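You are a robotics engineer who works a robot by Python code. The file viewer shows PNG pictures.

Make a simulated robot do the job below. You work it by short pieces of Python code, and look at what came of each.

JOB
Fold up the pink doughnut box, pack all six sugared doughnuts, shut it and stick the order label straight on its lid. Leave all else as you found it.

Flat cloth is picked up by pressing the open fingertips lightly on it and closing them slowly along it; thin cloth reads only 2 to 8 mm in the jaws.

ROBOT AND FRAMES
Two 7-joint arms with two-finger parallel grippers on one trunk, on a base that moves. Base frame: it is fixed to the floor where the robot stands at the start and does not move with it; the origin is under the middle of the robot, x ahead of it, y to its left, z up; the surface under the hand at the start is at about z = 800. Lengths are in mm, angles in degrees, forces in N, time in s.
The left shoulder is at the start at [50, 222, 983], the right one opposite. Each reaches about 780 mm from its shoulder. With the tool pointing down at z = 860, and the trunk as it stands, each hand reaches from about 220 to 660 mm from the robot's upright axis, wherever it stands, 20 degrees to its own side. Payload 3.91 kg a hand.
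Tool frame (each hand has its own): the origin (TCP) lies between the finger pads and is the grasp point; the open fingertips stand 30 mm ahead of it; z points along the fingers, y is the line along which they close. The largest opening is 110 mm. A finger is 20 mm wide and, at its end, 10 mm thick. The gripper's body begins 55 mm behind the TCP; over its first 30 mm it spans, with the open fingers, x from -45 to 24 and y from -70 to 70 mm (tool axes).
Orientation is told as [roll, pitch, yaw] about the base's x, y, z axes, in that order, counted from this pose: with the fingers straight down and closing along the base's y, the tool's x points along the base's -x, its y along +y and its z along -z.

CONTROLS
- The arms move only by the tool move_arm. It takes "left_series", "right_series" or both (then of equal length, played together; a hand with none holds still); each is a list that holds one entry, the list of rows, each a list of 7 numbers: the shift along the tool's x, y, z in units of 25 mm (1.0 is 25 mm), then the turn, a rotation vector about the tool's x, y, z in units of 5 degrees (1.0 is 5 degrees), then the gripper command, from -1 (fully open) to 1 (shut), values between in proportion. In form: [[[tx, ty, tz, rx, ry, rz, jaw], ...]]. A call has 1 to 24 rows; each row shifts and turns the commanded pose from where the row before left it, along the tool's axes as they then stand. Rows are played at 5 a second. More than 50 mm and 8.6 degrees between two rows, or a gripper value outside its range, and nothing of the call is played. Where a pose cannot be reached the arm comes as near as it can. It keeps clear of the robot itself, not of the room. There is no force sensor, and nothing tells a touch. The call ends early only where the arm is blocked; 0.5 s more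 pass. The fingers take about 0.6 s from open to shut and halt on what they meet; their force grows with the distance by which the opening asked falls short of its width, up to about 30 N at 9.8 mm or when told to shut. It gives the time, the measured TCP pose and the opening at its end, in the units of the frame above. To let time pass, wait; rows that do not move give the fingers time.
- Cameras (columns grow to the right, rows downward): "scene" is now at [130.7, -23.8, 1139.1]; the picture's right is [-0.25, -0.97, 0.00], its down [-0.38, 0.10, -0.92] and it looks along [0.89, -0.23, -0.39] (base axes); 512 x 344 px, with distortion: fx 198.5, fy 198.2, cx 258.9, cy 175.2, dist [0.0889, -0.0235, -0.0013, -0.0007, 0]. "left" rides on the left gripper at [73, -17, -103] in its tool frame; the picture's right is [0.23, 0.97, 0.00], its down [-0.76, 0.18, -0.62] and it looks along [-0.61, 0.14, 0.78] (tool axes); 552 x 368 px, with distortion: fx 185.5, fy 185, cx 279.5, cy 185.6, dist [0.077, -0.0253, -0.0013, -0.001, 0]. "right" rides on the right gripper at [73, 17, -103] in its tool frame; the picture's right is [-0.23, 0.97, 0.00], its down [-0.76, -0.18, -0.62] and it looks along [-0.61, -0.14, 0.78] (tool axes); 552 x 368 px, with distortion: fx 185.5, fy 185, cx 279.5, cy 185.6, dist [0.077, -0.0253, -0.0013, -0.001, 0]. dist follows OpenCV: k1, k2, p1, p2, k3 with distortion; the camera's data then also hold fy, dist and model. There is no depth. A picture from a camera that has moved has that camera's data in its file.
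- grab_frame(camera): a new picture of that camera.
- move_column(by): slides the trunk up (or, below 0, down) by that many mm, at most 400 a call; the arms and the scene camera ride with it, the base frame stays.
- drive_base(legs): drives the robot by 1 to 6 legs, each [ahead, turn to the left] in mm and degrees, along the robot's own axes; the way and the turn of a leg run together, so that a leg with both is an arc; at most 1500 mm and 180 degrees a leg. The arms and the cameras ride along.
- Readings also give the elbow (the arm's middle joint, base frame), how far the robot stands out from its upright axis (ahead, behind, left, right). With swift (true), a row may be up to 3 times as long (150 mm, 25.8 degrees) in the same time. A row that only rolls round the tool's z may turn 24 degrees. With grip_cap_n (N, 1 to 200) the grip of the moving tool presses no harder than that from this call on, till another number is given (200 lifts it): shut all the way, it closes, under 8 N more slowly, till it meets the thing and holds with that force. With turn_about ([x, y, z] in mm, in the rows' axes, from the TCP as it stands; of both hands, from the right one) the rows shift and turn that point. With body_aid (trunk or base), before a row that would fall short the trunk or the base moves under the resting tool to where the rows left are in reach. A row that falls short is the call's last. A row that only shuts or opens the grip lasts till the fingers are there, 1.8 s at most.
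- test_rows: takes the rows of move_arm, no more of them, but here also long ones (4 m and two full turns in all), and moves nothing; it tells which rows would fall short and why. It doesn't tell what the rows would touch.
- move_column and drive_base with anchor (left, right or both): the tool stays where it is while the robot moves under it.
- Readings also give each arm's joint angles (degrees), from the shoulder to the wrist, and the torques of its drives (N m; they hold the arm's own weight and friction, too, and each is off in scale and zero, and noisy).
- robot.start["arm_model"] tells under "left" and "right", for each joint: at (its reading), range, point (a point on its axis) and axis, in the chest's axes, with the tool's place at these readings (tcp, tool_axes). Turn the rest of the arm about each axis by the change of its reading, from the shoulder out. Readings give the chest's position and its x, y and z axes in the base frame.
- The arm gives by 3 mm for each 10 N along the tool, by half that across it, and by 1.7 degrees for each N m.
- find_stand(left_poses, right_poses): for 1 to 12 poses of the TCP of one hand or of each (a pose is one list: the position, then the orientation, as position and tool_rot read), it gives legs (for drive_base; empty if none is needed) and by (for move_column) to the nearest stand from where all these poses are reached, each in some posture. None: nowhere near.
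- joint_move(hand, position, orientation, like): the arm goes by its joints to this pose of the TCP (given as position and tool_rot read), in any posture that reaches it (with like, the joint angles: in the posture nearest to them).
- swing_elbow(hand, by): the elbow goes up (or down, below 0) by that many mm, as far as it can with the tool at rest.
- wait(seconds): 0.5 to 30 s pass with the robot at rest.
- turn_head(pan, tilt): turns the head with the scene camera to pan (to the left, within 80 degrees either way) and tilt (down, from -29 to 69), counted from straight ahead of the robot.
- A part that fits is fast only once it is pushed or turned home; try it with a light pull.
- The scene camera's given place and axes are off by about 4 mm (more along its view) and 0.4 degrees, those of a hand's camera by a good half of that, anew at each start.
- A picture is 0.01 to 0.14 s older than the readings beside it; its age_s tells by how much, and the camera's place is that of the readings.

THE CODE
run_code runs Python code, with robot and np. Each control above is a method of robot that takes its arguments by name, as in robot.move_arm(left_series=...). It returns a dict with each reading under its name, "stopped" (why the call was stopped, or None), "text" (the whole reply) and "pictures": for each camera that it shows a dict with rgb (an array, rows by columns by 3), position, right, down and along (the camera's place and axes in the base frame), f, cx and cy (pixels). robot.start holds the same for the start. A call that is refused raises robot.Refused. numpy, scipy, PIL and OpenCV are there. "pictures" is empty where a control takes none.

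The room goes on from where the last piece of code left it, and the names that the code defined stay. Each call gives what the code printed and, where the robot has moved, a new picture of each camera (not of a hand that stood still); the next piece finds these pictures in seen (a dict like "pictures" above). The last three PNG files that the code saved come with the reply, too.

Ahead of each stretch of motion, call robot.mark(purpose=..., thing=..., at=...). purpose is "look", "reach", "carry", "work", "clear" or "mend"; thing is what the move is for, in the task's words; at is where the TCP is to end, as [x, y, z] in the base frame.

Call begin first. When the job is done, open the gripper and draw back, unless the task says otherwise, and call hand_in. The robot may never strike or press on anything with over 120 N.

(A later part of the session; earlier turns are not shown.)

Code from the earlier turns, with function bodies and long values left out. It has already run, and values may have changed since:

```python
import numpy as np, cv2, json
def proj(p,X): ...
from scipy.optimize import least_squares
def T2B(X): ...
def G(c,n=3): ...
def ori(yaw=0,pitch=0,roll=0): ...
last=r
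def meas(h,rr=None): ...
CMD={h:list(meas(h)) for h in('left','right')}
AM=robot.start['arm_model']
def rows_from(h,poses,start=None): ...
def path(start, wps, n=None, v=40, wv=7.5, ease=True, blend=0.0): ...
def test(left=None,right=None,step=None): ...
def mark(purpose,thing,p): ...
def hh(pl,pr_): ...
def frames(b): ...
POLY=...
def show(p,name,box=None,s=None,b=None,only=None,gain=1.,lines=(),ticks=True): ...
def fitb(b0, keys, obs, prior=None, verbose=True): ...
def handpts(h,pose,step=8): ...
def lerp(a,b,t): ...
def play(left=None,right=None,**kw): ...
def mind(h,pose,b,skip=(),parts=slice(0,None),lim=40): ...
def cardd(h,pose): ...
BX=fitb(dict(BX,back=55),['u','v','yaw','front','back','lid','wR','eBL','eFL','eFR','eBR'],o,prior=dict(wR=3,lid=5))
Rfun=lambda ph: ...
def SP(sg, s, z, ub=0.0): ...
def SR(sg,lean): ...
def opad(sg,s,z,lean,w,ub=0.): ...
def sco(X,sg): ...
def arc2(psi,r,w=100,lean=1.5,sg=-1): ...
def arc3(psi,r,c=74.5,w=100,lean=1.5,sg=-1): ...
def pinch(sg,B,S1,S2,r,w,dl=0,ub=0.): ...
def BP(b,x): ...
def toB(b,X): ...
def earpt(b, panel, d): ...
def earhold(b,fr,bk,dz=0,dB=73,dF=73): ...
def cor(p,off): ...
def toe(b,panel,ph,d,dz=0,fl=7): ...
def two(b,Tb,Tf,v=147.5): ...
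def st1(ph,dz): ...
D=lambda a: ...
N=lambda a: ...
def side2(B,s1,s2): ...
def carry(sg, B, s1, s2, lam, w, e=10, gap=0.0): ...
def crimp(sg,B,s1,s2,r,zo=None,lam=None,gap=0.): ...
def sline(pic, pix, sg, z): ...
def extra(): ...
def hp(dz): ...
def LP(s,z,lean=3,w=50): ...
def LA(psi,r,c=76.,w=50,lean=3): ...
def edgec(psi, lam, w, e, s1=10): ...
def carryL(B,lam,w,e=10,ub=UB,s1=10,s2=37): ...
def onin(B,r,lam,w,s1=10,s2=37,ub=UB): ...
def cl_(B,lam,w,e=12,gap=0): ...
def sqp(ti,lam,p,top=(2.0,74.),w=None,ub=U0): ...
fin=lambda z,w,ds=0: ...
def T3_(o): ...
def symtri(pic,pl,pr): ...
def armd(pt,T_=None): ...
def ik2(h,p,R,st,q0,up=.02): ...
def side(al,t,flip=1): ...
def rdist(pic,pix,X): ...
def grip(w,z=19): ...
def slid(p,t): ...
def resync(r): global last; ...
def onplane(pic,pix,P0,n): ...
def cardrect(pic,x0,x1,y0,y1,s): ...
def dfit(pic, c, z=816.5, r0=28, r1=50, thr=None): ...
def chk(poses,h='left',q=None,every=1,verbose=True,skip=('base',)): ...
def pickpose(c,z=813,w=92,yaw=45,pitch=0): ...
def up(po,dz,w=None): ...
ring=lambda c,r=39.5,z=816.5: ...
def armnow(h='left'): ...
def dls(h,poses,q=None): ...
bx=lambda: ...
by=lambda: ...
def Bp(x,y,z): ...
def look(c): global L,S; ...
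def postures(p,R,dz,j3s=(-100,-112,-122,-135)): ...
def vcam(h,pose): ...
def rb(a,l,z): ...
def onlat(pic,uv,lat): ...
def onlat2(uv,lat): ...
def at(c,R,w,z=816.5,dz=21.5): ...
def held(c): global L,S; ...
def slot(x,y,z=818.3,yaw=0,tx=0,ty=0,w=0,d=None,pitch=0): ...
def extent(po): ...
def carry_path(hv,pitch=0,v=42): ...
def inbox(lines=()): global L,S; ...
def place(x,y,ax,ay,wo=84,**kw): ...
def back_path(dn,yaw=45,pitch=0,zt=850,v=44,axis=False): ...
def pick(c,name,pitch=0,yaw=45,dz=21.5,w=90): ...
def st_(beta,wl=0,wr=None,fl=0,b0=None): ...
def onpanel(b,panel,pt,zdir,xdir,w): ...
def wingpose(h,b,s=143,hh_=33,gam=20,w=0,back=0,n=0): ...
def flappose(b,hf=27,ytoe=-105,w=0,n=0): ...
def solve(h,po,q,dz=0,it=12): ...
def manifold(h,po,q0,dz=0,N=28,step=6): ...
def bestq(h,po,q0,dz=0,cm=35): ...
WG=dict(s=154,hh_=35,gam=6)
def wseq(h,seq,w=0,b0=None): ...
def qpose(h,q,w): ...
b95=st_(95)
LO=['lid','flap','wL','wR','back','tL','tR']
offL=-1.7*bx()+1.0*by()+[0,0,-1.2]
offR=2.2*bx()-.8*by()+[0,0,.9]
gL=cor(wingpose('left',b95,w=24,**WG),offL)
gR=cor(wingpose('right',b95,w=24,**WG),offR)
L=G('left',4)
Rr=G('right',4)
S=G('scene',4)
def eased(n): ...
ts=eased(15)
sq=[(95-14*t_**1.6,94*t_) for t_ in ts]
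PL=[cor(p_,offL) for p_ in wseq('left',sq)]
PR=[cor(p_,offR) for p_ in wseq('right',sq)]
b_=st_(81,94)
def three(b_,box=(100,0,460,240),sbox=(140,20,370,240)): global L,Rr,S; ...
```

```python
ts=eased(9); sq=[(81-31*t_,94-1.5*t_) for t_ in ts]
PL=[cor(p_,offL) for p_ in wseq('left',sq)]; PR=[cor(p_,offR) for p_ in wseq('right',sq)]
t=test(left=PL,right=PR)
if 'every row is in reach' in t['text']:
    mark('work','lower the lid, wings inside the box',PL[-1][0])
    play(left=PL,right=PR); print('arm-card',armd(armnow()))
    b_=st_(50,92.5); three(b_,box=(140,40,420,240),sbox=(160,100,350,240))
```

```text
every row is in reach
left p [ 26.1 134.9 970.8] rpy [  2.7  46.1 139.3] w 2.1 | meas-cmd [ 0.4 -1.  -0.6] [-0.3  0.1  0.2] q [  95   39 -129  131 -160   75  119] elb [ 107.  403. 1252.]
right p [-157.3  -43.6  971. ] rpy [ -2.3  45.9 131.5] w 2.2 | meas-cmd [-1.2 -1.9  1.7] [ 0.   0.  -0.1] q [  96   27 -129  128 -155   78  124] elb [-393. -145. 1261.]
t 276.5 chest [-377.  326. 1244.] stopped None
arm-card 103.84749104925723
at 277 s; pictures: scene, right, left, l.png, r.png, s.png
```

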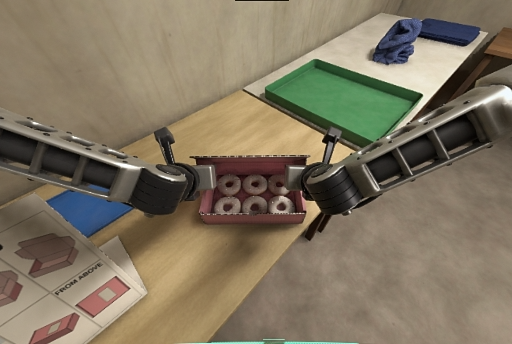

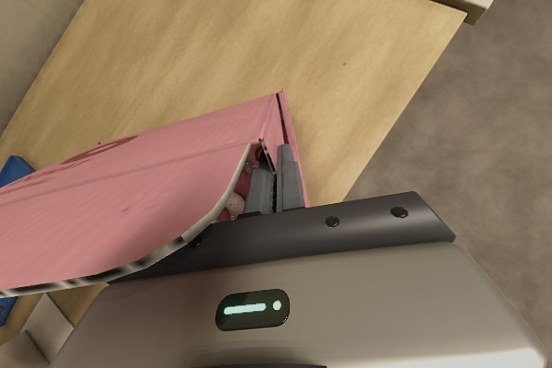

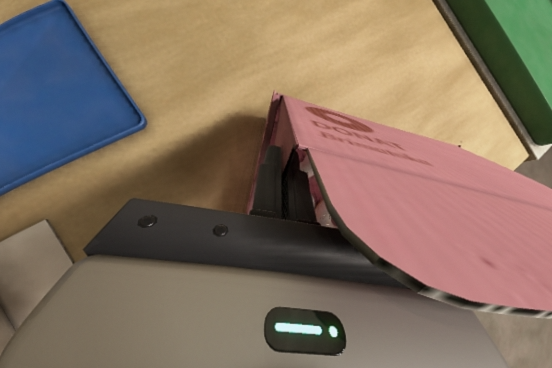

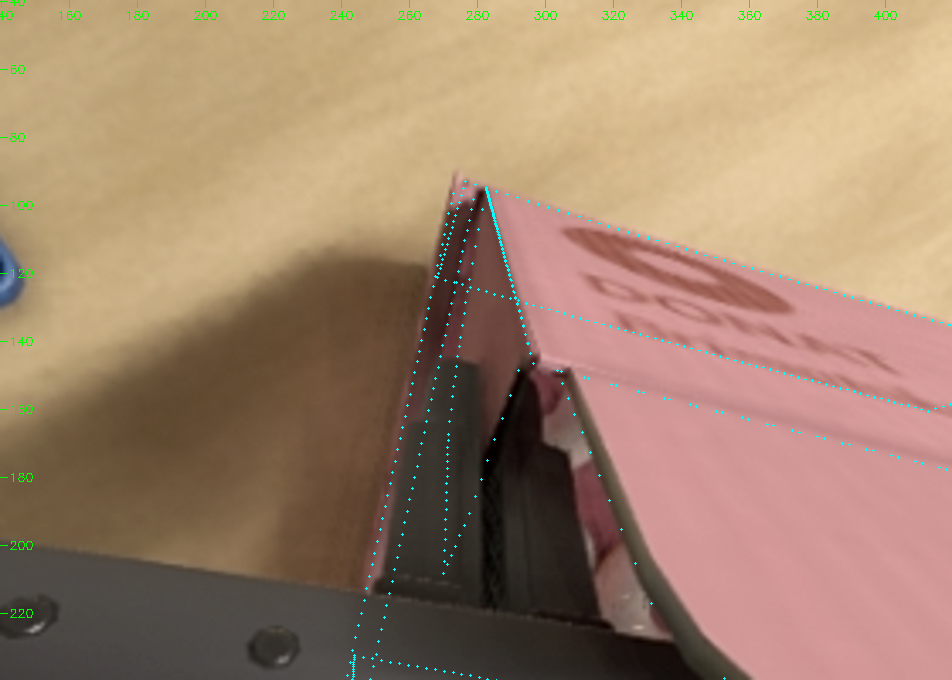

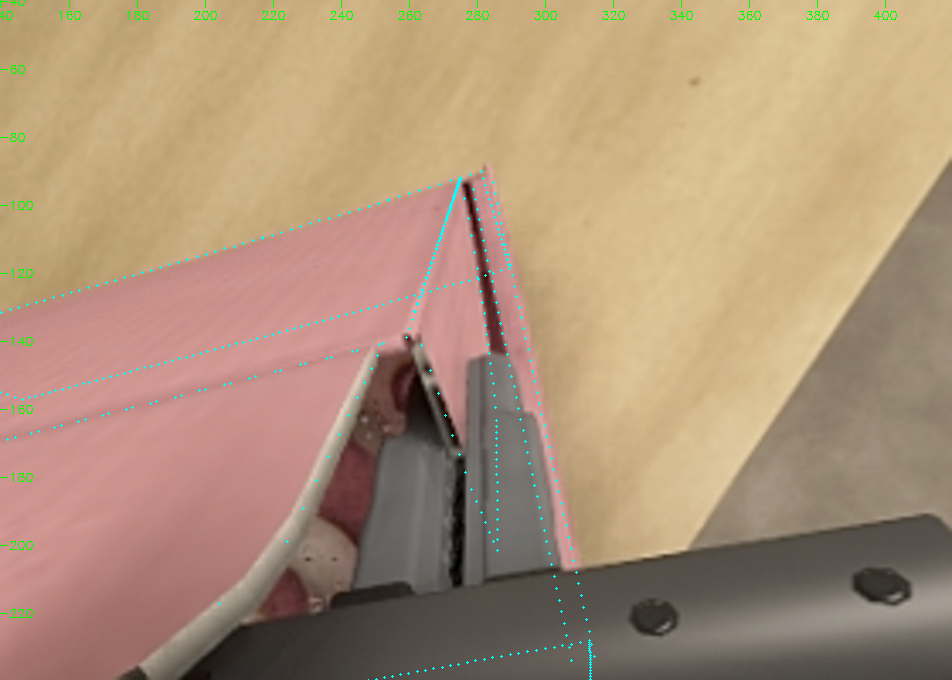

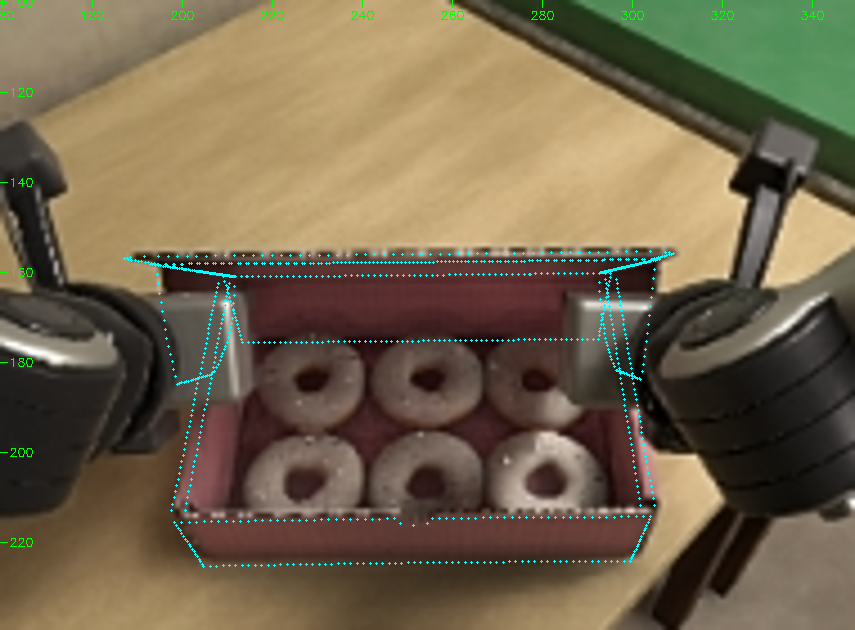

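```python
B2=dict(BX); B2.update(u=BX['u']+2.8*bx()[0],v=BX['v']+2.8*bx()[1],back=90)
b50=st_(50,90,b0=B2)
ret=cor(wingpose('right',b50,w=12,back=48,**WG),offR); s0=(ret[0]-by()*30-ret[1][:,2]*8,ret[1],16)
e0=cor(flappose(b50,ytoe=-148,w=24),offR)
qs=dls('right',path(tuple(CMD['right']),[ret,s0]))[-1][0]
qe=solve('right',e0,np.array([68,61,-100,91,5,61,16.]))[0]; print(qs.round(),qe.round())
for k in (1,.6,.3):
    W=[]
    for t_ in np.linspace(0,1,9)[1:]:
        po,_=qpose('right',qs*(1-t_)+qe*t_,16+8*t_); ln=s0[0]*(1-t_)+e0[0]*t_
        W.append((ln+(po[0]-ln)*k-by()*(1-k)*25*np.sin(np.pi*t_),po[1],po[2]))
    W[-1]=e0
    a=(CMD['right'][0],CMD['right'][1],12)
    PR=[a]+path(a,[ret,s0]+W,v=36,wv=8.2,blend=.6)
    o=dls('right',PR); rg=np.array(AM['right']['range'])
    print(k,len(PR),'end q',o[-1][0].round(),'jm',round(min(np.minimum(q_-rg[:,0],rg[:,1]-q_).min() for q_,_ in o)),'J6',[round(q_[5]) for q_,_ in o],'\n  clear',[min(mind('right',po,b50,lim=500).values()) for po in PR],'hh',round(min(hh(tuple(CMD['left']),po) for po in PR[::2])))
    globals()['PR%d'%int(k*10)]=PR
fold=[cor(flappose(st_(be,90,fl=fl,b0=B2)),offR) for be,fl in((50,0),(45,35),(37,70),(25,100),(12,96))]
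for PR in (PR10,PR6,PR3):
    idx=np.unique(np.linspace(0,len(PR)-1,19).round().astype(int))
    print(robot.test_rows(right_series=[rows_from('right',[PR[i] for i in idx]+fold)])['text'])
```

```text
[  97.   38. -126.  141. -156.   84.  118.] [  67.   61. -100.   92.    5.   60.   15.]
1 26 end q [ 57.  61. -86.  92.  -2.  59.  22.] jm 4 J6 [79, 81, 84, 85, 83, 82, 81, 78, 77, 75, 73, 72, 71, 70, 70, 69, 69, 68, 67, 67, 65, 64, 63, 61, 60, 59] 
  clear [3, 4, 4, 17, 29, 42, 50, 51, 52, 51, 49, 48, 50, 52, 56, 62, 58, 55, 53, 49, 41, 45, 36, 16, 17, 24] hh 137
0.6 26 end q [ 58.  61. -88.  92.  -1.  59.  21.] jm 4 J6 [79, 81, 84, 85, 83, 81, 80, 77, 77, 76, 75, 76, 76, 77, 77, 77, 78, 77, 76, 74, 72, 70, 67, 63, 61, 59] 
  clear [3, 4, 4, 16, 26, 31, 32, 32, 28, 24, 21, 20, 21, 24, 30, 34, 35, 36, 35, 40, 48, 37, 25, 12, 19, 24] hh 137
0.3 26 end q [ 59.  61. -89.  92.  -1.  59.  20.] jm 4 J6 [79, 81, 84, 85, 82, 80, 79, 77, 77, 77, 78, 79, 80, 82, 83, 84, 84, 83, 82, 80, 77, 74, 70, 65, 61, 59] 
  clear [3, 4, 4, 16, 24, 19, 16, 12, 7, 5, 4, 9, 14, 18, 22, 26, 33, 43, 48, 42, 37, 26, 16, 17, 21, 24] hh 137
every row is in reach
every row is in reach
every row is in reach
at 277 s; pictures: scene
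```

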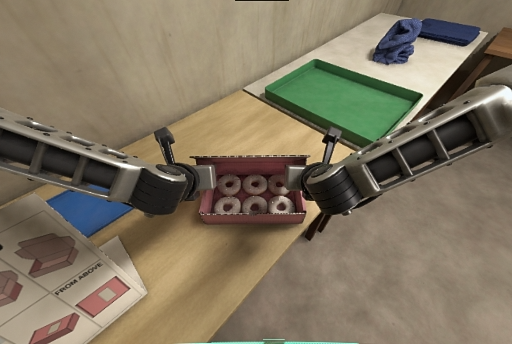

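```python
e0=cor(flappose(b50,ytoe=-152,w=24),offR); e1=(e0[0]-by()*14,e0[1],24); k=.7; W=[]
for t_ in np.linspace(0,1,9)[1:-1]:
    po,_=qpose('right',qs*(1-t_)+qe*t_,16+8*t_); ln=s0[0]*(1-t_)+e1[0]*t_
    W.append((ln+(po[0]-ln)*k-by()*8*np.sin(np.pi*t_),po[1],po[2]))
PR=[a]+path(a,[ret,s0]+W+[e0],n=23,v=36,wv=8.2,blend=.6)
print([min(mind('right',po,b50,lim=500).values()) for po in PR])
mark('reach','the front flap of the lid',flappose(b50)[0])
play(right=PR)
Rr=G('right',4); L=G('left',4); S=G('scene',4)
show(Rr,'r.png',(60,0,500,260),3,b50,only=LO+['front'],gain=1.2); show(S,'s.png',(160,100,380,240),5,b50,only=LO+['front'])
```

```text
[3, 4, 4, 19, 30, 36, 38, 35, 34, 33, 33, 32, 33, 37, 41, 44, 43, 40, 47, 47, 34, 17, 22, 27]
left p [ 23.9 136.7 972.6] rpy [  2.9  45.9 138.9] w 2.1 | meas-cmd [-1.8  0.7  1.2] [-0.3  0.3 -0.3] q [  96   39 -130  131 -160   74  119] elb [ 109.  402. 1250.]
right p [-197.3  -77.1 1036.3] rpy [-90.  -50.2 135.2] w 22.7 | meas-cmd [ 2.2 -2.3  3.7] [ 0.1  0.1 -0. ] q [ 62  62 -92  92   1  60  20] elb [-583. -146. 1165.]
t 286.3 chest [-376.  327. 1241.] stopped None
at 286 s; pictures: scene, right, r.png, s.png
```

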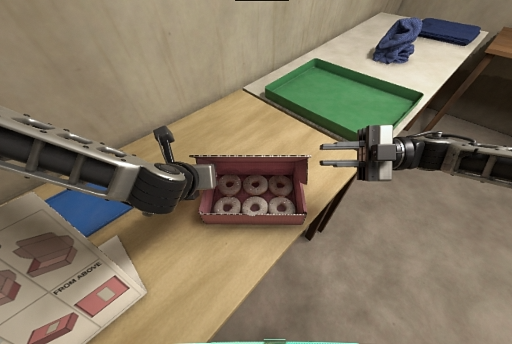

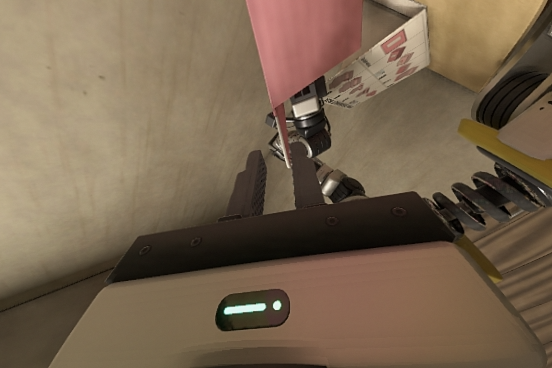

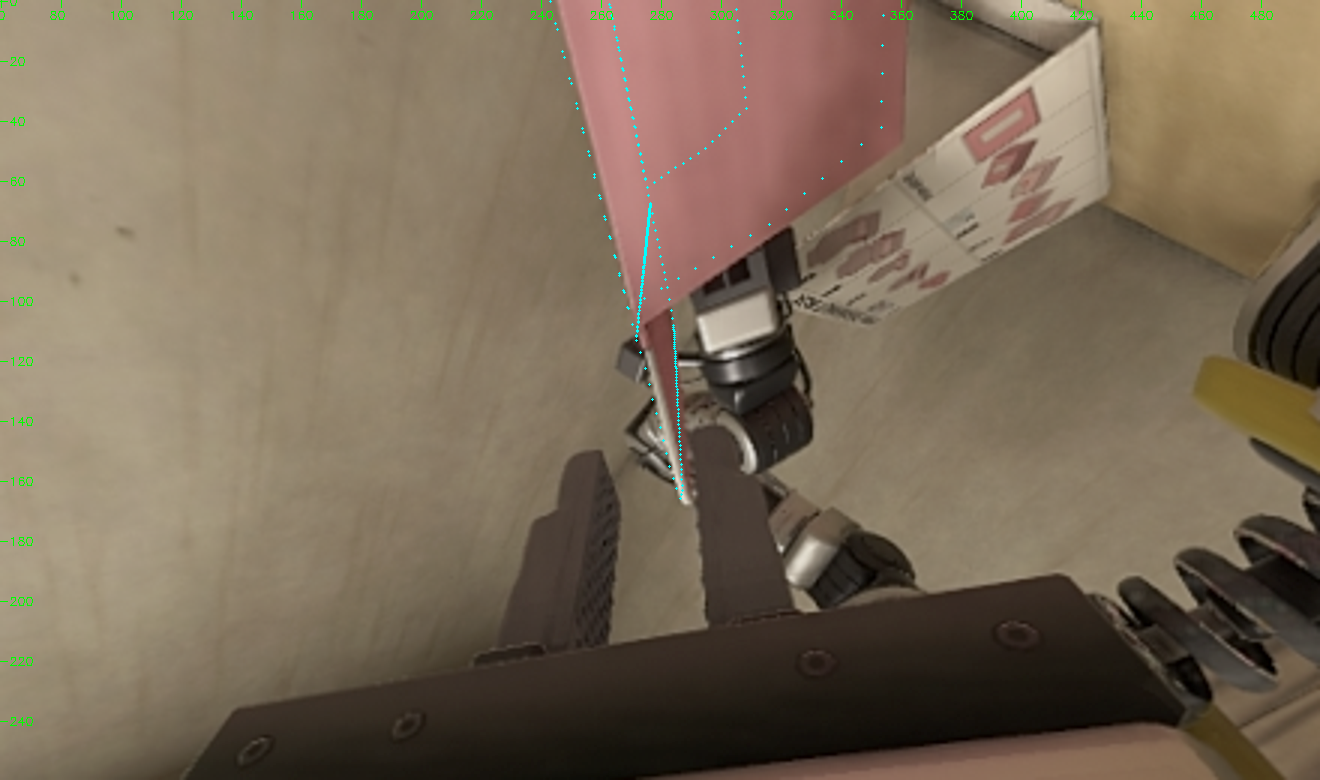

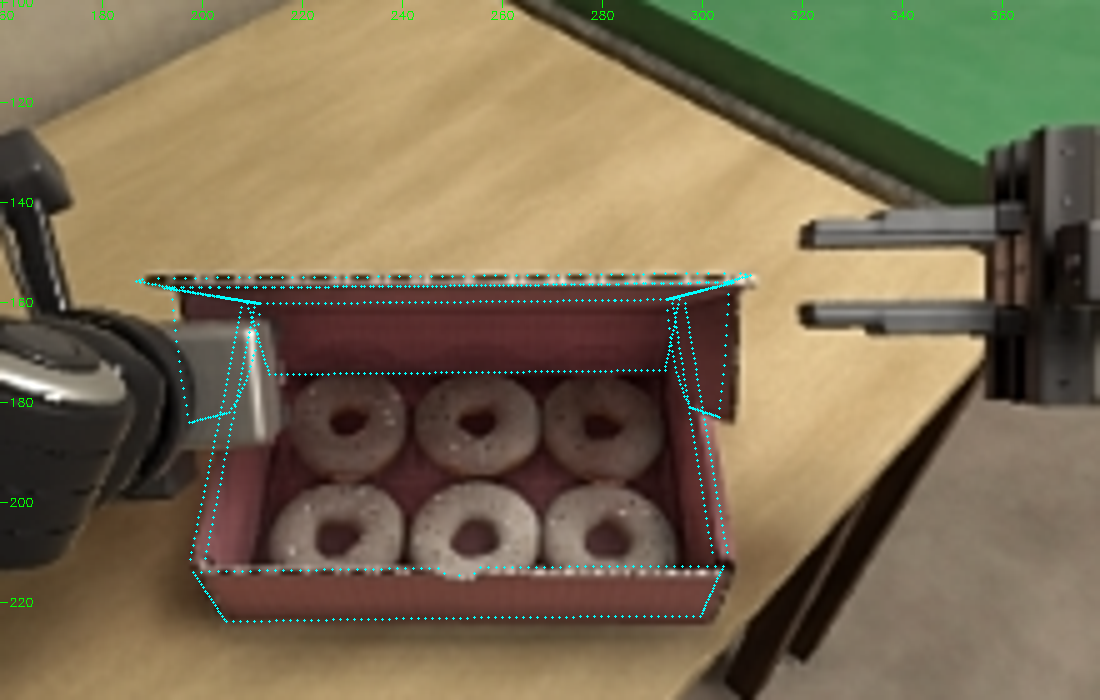

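```python
show(Rr,'r.png',(240,80,320,180),10,gain=1.2); show(S,'s.png',(180,145,325,232),9); show(L,'l.png',(230,70,340,200),8,gain=1.2)
```

```text
at 286 s; pictures: r.png, s.png, l.png
```

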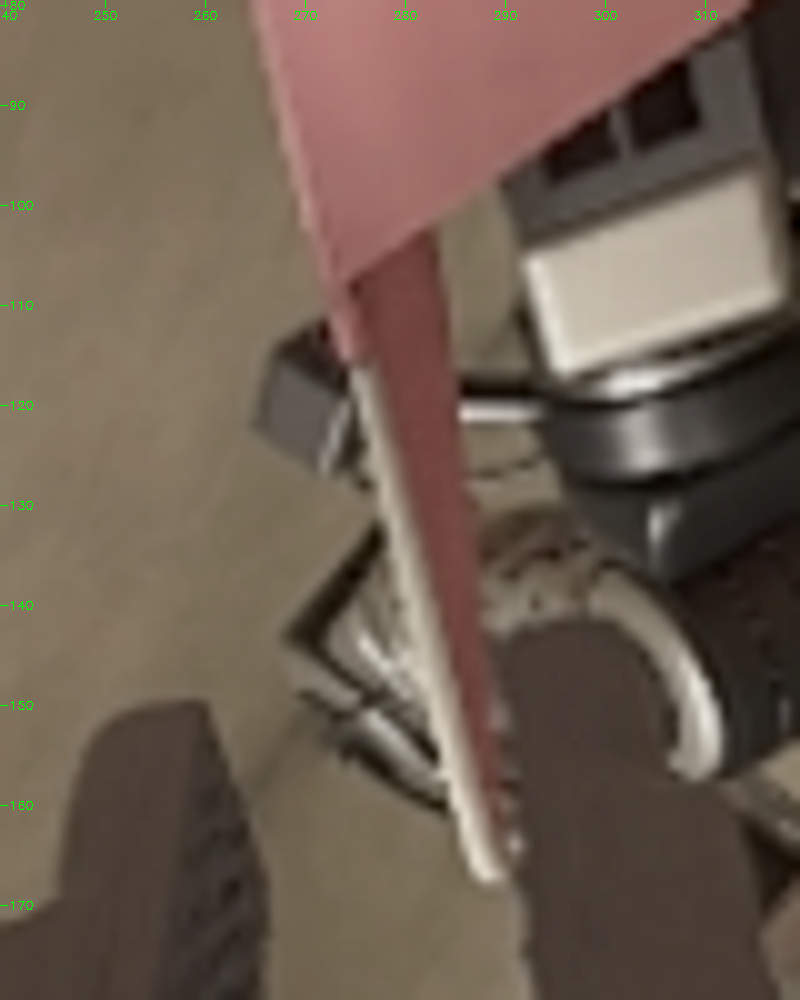

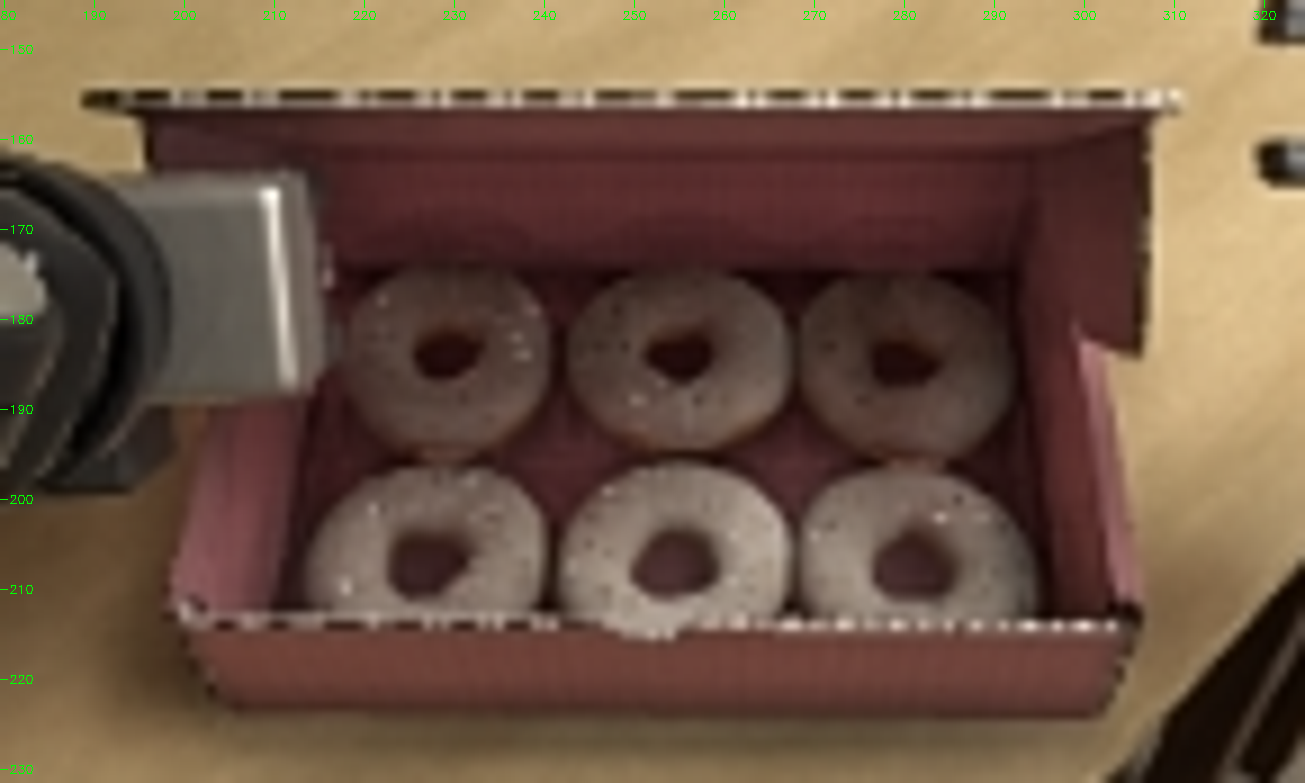

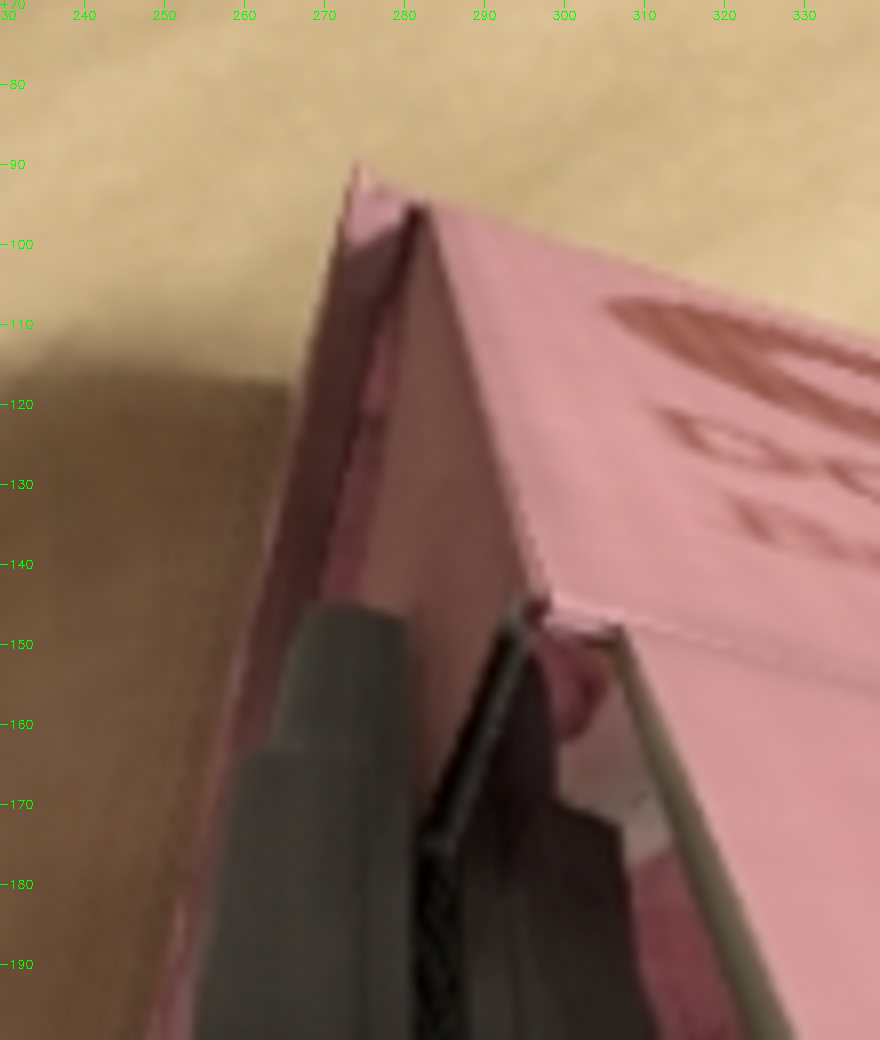

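```python
A_=lambda *a:np.array(a,float)
POLY['wL']=[(166,129.5),(170,143),(181,159),(200,175),(225,188),(243,193.5),(314,193.5),(336,129.5)]; POLY['wR']=[(a,-b_) for a,b_ in POLY['wL']]
obs=[(S,'front',(-164.5,137.7),A_(199.3,213.3)),(S,'front',(-164.5,-137.7),A_(305.3,214.3)),(S,'front',(-91.3,137.7,-1.1),A_(205,223)),(S,'front',(-91.3,-137.7,-1.1),A_(301.7,224)),
 (S,'flap',(410.5,104),(410.5,-104),A_(200,155.2)),(S,'flap',(410.5,104),(410.5,-104),A_(300,155.3)),(S,'wR',(314,-193.5),A_(306,183.5)),
 (Rr,'wR',(336,-129.5),A_(272.8,108)),(Rr,'flap',(344.5,-125),A_(275.3,116)),(Rr,'wR',(314,-193.5),A_(360.7,47.3)),(Rr,'flap',(344.5,-125),(392,-125),A_(282,145)),
 (L,'lid',(164.3,129.5),A_(282.5,95.5)),(L,'wL',(336,129.5),A_(295,146)),(L,'lid',(344.5,129.5),A_(298,148))]
bf=fitb(b50,['u','v','yaw','back','lid','wR','front'],obs,prior=dict(back=1,front=.7))
print('beta',180-bf['back']-bf['lid'],'shift in box frame',toB(B2,[bf['u'],bf['v'],bf['z']]).round(1))
bfr=fitb(bf,['u','v','lid','wR'],obs[7:11],prior=dict(u=5,v=5,lid=2))
p_,R_,_=meas('right')
for b_ in (bf,bfr): print('target in tool frame',(R_.T@(flappose(b_,ytoe=-104)[0]-p_)).round(1))
show(Rr,'r.png',(220,0,380,200),5,bfr,only=['lid','flap','wR'],gain=1.2)
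```

```text
{'u': -43.6, 'v': 22.3, 'yaw': -45.6, 'back': 90.6, 'lid': 39.1, 'wR': 85.6, 'front': 85.9} res [-0.7  0.6 -0.5 -0.3  0.   1.2 -1.4  0.4  0.2  0.3  0.3  0.6  0.  -2.1  0.1 -1.3 -0.4  0.3  0.7  1.   1.3  1.  -2.9 -0.3  1.2]
beta 50.29297114356325 shift in box frame [[-1.9 -2.4  0. ]]
{'u': -46.3, 'v': 19.6, 'lid': 39.1, 'wR': 88.8} res [-0.1 -0.6  0.   0.3 -0.   0.2  0.2]
target in tool frame [-1.5  5.  45.5]
target in tool frame [-1.5  5.  41.6]
at 286 s; pictures: r.png
```

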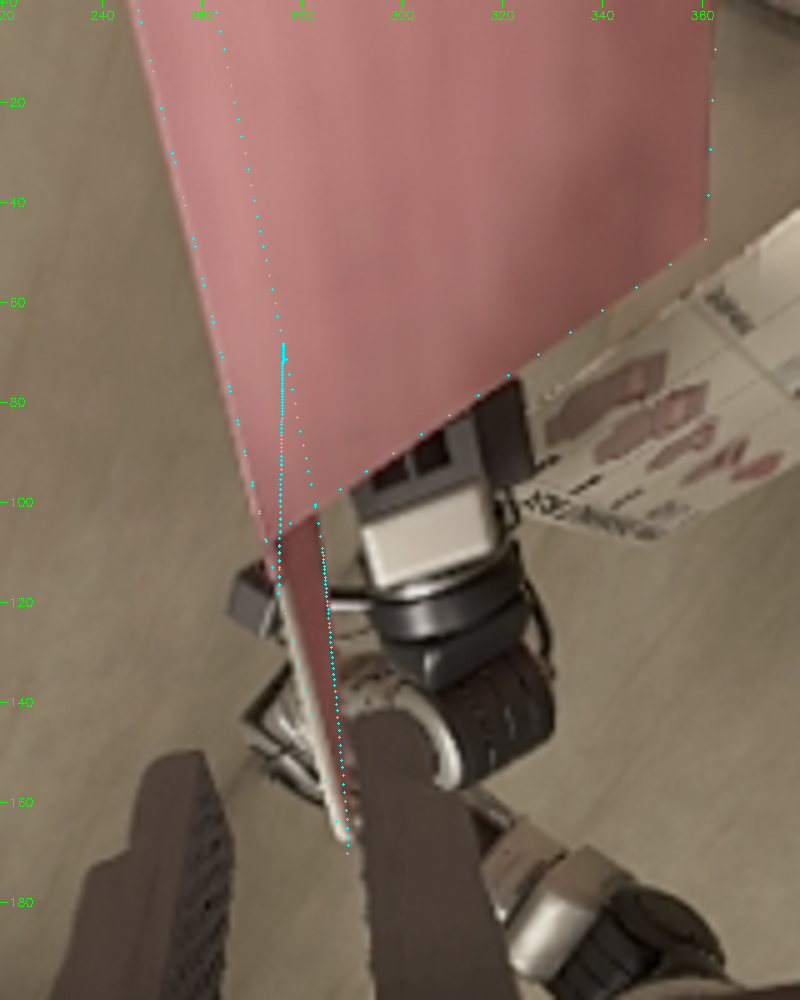

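```python
bm=dict(bf,u=(bf['u']+bfr['u'])/2,v=(bf['v']+bfr['v'])/2,wR=87.5,wL=92)
offR=meas('right')[0]-CMD['right'][0]; print(offR)
g=cor(flappose(bm,ytoe=-104,w=18),offR); g1=(g[0]-g[1][:,2]*26,g[1],22)
PR=path(tuple(CMD['right']),[g1,g],n=4,blend=.2); PR=[(p_,R_,24) for p_,R_,_ in PR[:-1]]+[(g[0],g[1],16)]
mark('reach','the front flap of the lid',g[0]+offR)
play(right=PR+[(g[0],g[1],0)])
Rr=G('right',4); L=G('left',4); S=G('scene',4)
show(Rr,'r.png',(200,40,420,230),5,bm,only=['lid','flap','wR'],gain=1.2); show(S,'s.png',(180,125,345,232),7,bm,only=['lid','flap','wR','front'])
```

```text
[ 2.19 -2.34  3.68]
left p [ 25.1 136.4 971. ] rpy [  3.   46.2 139. ] w 2.1 | meas-cmd [-0.6  0.5 -0.4] [-0.5  0.1 -0.3] q [  96   39 -130  131 -160   74  119] elb [ 109.  401. 1251.]
right p [-169.9  -41.3 1032. ] rpy [-90.3 -50.2 134.6] w 1.8 | meas-cmd [ 2.3 -0.8  1.5] [ 0.1 -0.2 -0. ] q [ 60  59 -91  97   1  52  19] elb [-566. -143. 1155.]
t 287.9 chest [-376.  327. 1241.] stopped None
at 288 s; pictures: scene, right, r.png, s.png
```

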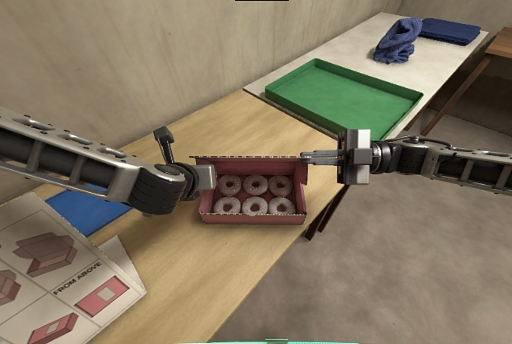

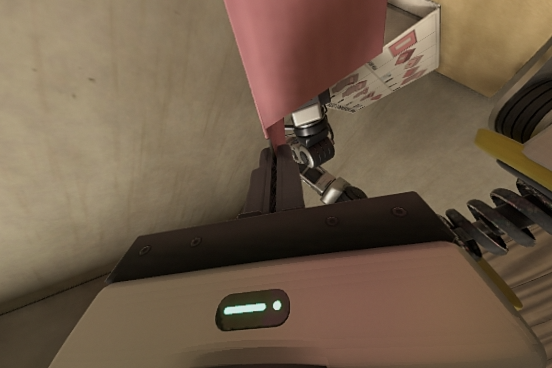

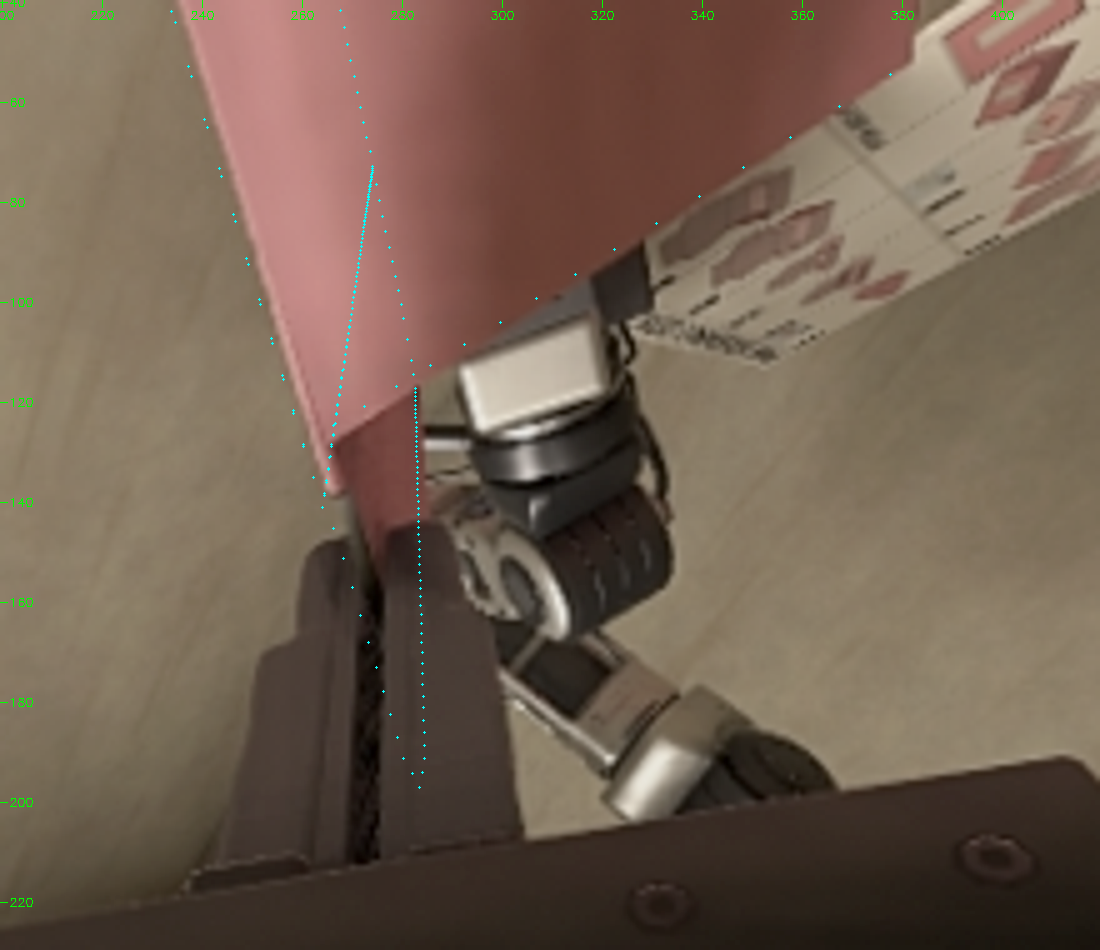

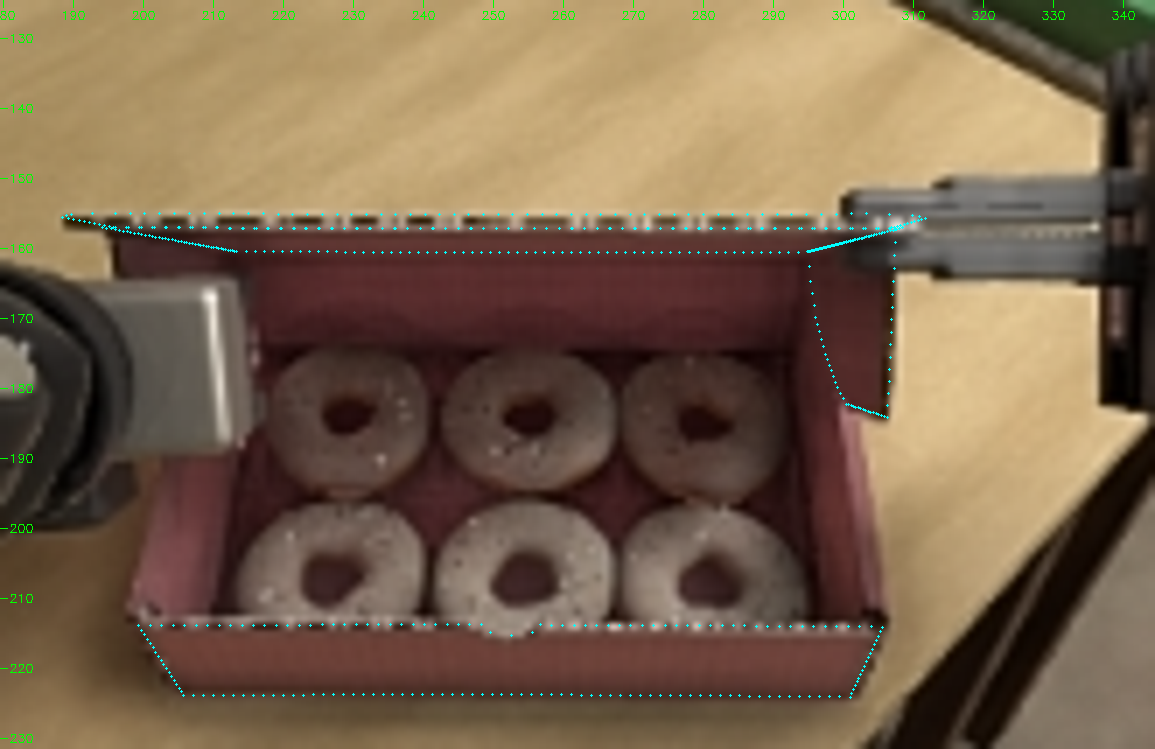

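```python
p_,R_,_=meas('right')
def relfit(obs,p_,R_,b_):
    # place of the hand on the flap: shift the model within the tool frame
    F=frames(b_)
    def res(x): return np.concatenate([proj(Rr,T2B((F[k]@np.r_[a[0],a[1],a[2] if len(a)>2 else 0,1.])[:3]+R_@x))[0]-px for k,a,px in obs]+[x/8])
    s=least_squares(res,np.zeros(3)); return s.x,s.fun.round(1)
x,r_=relfit([('wR',(336,-129.5),A_(265.5,128.5)),('flap',(344.5,-125),A_(268.5,138.5)),('wR',(314,-193.5),A_(382,52))],p_,R_,bm); print(x.round(1),r_)
F=frames(bm)['flap']; print('TCP on flap',(F[:3,:3].T@(p_-R_@x-F[:3,3])).round(1),'model-only',(F[:3,:3].T@(p_-F[:3,3])).round(1))
G0=tuple(CMD['right']); F0=frames(bm)['flap']
def onflap(be,fl,w=0,b0=None,shift=(0,0,0)):
    D=frames(st_(be,88,fl=fl,b0=b0 or bm))['flap']@np.linalg.inv(F0); p0=G0[0]+offR
    return (D[:3,:3]@p0+D[:3,3]-offR+np.array(shift,float),D[:3,:3]@G0[1],w)
offR=np.array([2.2,-1.3,2.2]); be0=180-bm['back']-bm['lid']
sq=[(be0,0)]*7+[(be0-(be0-25)*t_**1.3,99*t_) for t_ in eased(17)]
PR=[onflap(*s_) for s_ in sq]
c0=tuple(CMD['left']); a=(c0[0],c0[1],12); r1=(c0[0]-c0[1][:,2]*48,c0[1],12); r2=(r1[0]-c0[1][:,2]*14+by()*55+[0,0,10],lerp(c0,(0,ori(100),0),.22)[1],12)
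Bm=lambda x,y,z:np.r_[BP(bm,[x,y,0])[:2],z]
hovL=(Bm(-55,35,1008),ori(0),0)
WL=[r1,r2,(Bm(-70,195,1055),ori(85,8),6),(Bm(-60,120,1055),ori(35),0),hovL]
PL=[a]+path(a,WL,n=23,v=34,wv=8,blend=.7)
o=dls('left',PL); rg=np.array(AM['left']['range'])
for i,(po,pr,s_) in enumerate(zip(PL,PR,sq)):
    b_=st_(s_[0],88,fl=s_[1],b0=bm); print(i,np.round(s_),toB(bm,po[0])[0].round(),min(mind('left',po,b_,lim=500).items(),key=lambda z:z[1]),'hh',round(hh(po,pr)),'card',round(armd(o[i][1])),cardd('left',po),o[i][0].round().astype(int))
test(left=PL,right=PR)
```

```text
[-0.3  2.6  0.5] [-1.1 -0.8 -0.1 -1.1  1.   1.4 -0.   0.3  0.1]
TCP on flap [ 370.2 -133.4   -0.3] model-only [ 370.5 -132.9    2.2]
0 [50.  0.] [-33. 131. 170.] ('wL', 5) hh 178 card 94 143 [  92   41 -125  131 -160   76  115]
1 [50.  0.] [-42. 131. 179.] ('wL', 5) hh 178 card 100 143 [  93   41 -125  134 -160   78  116]
2 [50.  0.] [-59. 133. 196.] ('wL', 3) hh 183 card 110 140 [  95   43 -125  139 -158   81  116]
3 [50.  0.] [-71. 152. 211.] ('wL', 17) hh 205 card 119 124 [  98   51 -123  143 -152   77  106]
4 [50.  0.] [-76. 177. 220.] ('flap', 34) hh 232 card 126 102 [ 102   60 -122  143 -142   70   91]
5 [50.  0.] [-77. 186. 227.] ('flap', 43) hh 242 card 130 95 [ 106   64 -122  142 -133   65   77]
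6 [50.  0.] [-76. 188. 231.] ('flap', 46) hh 245 card 134 97 [ 109   65 -122  139 -124   63   65]
7 [50.  3.] [-75. 189. 236.] ('flap', 46) hh 248 card 139 101 [ 112   65 -122  137 -114   62   52]
8 [49.  8.] [-74. 191. 240.] ('flap', 45) hh 251 card 145 109 [ 114   64 -122  133 -105   62   41]
9 [48. 14.] [-72. 192. 245.] ('flap', 48) hh 255 card 151 112 [ 116   63 -122  130  -97   63   30]
10 [47. 21.] [-71. 194. 249.] ('flap', 48) hh 260 card 158 115 [ 116   61 -121  126  -90   66   19]
11 [46. 27.] [-70. 192. 252.] ('flap', 49) hh 263 card 165 122 [ 116   58 -121  123  -84   68   10]
12 [44. 33.] [-68. 183. 253.] ('flap', 44) hh 258 card 170 134 [ 116   55 -120  122  -83   69    4]
13 [43. 40.] [-67. 172. 253.] ('flap', 41) hh 245 card 175 147 [ 115   52 -119  121  -82   70   -2]
14 [41. 46.] [-65. 160. 253.] ('lid', 41) hh 234 card 180 157 [ 114   49 -118  119  -81   70   -8]
15 [39. 53.] [-64. 149. 253.] ('lid', 39) hh 225 card 185 167 [ 114   46 -117  118  -80   71  -14]
16 [37. 59.] [-62. 138. 253.] ('lid', 41) hh 219 card 190 178 [ 113   43 -117  117  -79   72  -20]
17 [35. 66.] [-61. 127. 253.] ('lid', 46) hh 215 card 195 189 [ 112   40 -116  115  -79   73  -26]
18 [34. 72.] [-60. 112. 249.] ('lid', 46) hh 207 card 196 201 [ 111   37 -115  114  -79   73  -32]
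19 [32. 78.] [-58.  94. 239.] ('lid', 41) hh 194 card 194 211 [ 109   34 -115  112  -80   72  -37]
20 [30. 85.] [-57.  76. 229.] ('lid', 37) hh 176 card 190 223 [ 107   30 -114  110  -81   71  -42]
21 [28. 91.] [-56.  57. 218.] ('lid', 32) hh 157 card 186 236 [ 105   26 -114  108  -82   70  -48]
22 [26. 96.] [-55.  42. 210.] ('lid', 29) hh 142 card 183 247 [ 104   24 -113  106  -82   70  -53]
23 [25. 99.] [-55.  35. 206.] ('lid', 27) hh 134 card 182 253 [ 103   22 -113  105  -83   69  -55]
every row is in reach
at 288 s; pictures: scene
```

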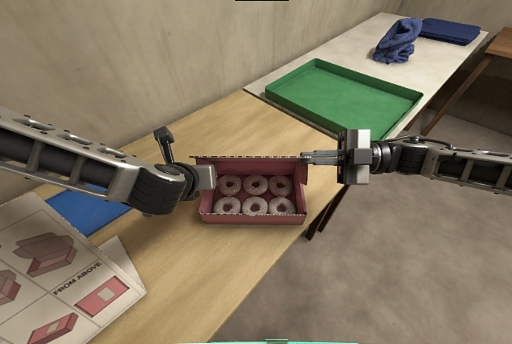

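```python
FG=dict(hf=25.7,ytoe=-103.4)
offR=flappose(bm,**FG)[0]-CMD['right'][0]; print(offR.round(1))
def onflap(be,fl,w=0,b0=None,shift=(0,0,0)):
    po=flappose(st_(be,88,fl=fl,b0=b0 or bm),w=w,**FG); return (po[0]-offR+np.array(shift,float),po[1],w)
PR=[onflap(*s_) for s_ in sq]
r2=(r1[0]-c0[1][:,2]*7+by()*55+[0,0,8],lerp(c0,(0,ori(100),0),.2)[1],12)
WL=[r1,r2,(Bm(-62,195,1055),ori(85,8),6),(Bm(-58,120,1055),ori(35),0),hovL]
PL=[a]+path(a,WL,n=23,v=34,wv=8,blend=.6)
print([min(mind('left',po,st_(s_[0],88,fl=s_[1],b0=bm),lim=500).values()) for po,s_ in zip(PL,sq)])
t=test(left=PL,right=PR)
if 'every row is in reach' in t['text']:
    mark('work','fold the front flap and lower the lid',PR[-1][0])
    play(left=PL,right=PR)
    Rr=G('right',4); L=G('left',4); S=G('scene',4); b_=st_(25,88,fl=99,b0=bm)
    show(Rr,'r.png',(120,20,440,240),4,b_,only=['lid','flap','wR','front'],gain=1.2); show(S,'s.png',(180,125,345,232),7,b_,only=['lid','flap','front']); show(L,'l.png',None,2.4,b_,only=['lid','flap','front'])
```

```text
[ 3.2 -2.5  2.7]
[5, 5, 3, 15, 29, 36, 40, 45, 44, 47, 48, 50, 45, 41, 40, 39, 42, 46, 46, 42, 37, 32, 29, 27]
every row is in reach
left p [ -59.1   85.2 1008.1] rpy [-0.2 -0.3  0.1] w 0.1 | meas-cmd [-0.7  0.5  0.1] [-0.2 -0.3  0.1] q [ 103   22 -113  105  -83   69  -55] elb [  79.  319. 1298.]
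right p [-197.9  -14.2  925.1] rpy [-88.9  73.3 135.8] w 1.8 | meas-cmd [ 1.5 -1.5  1.5] [0.3 0.7 0.4] q [  29   50  -65   86  -18   58 -105] elb [-578.  -91. 1065.]
t 293.4 chest [-376.  327. 1241.] stopped None
at 293 s; pictures: scene, right, left, r.png, s.png, l.png
```

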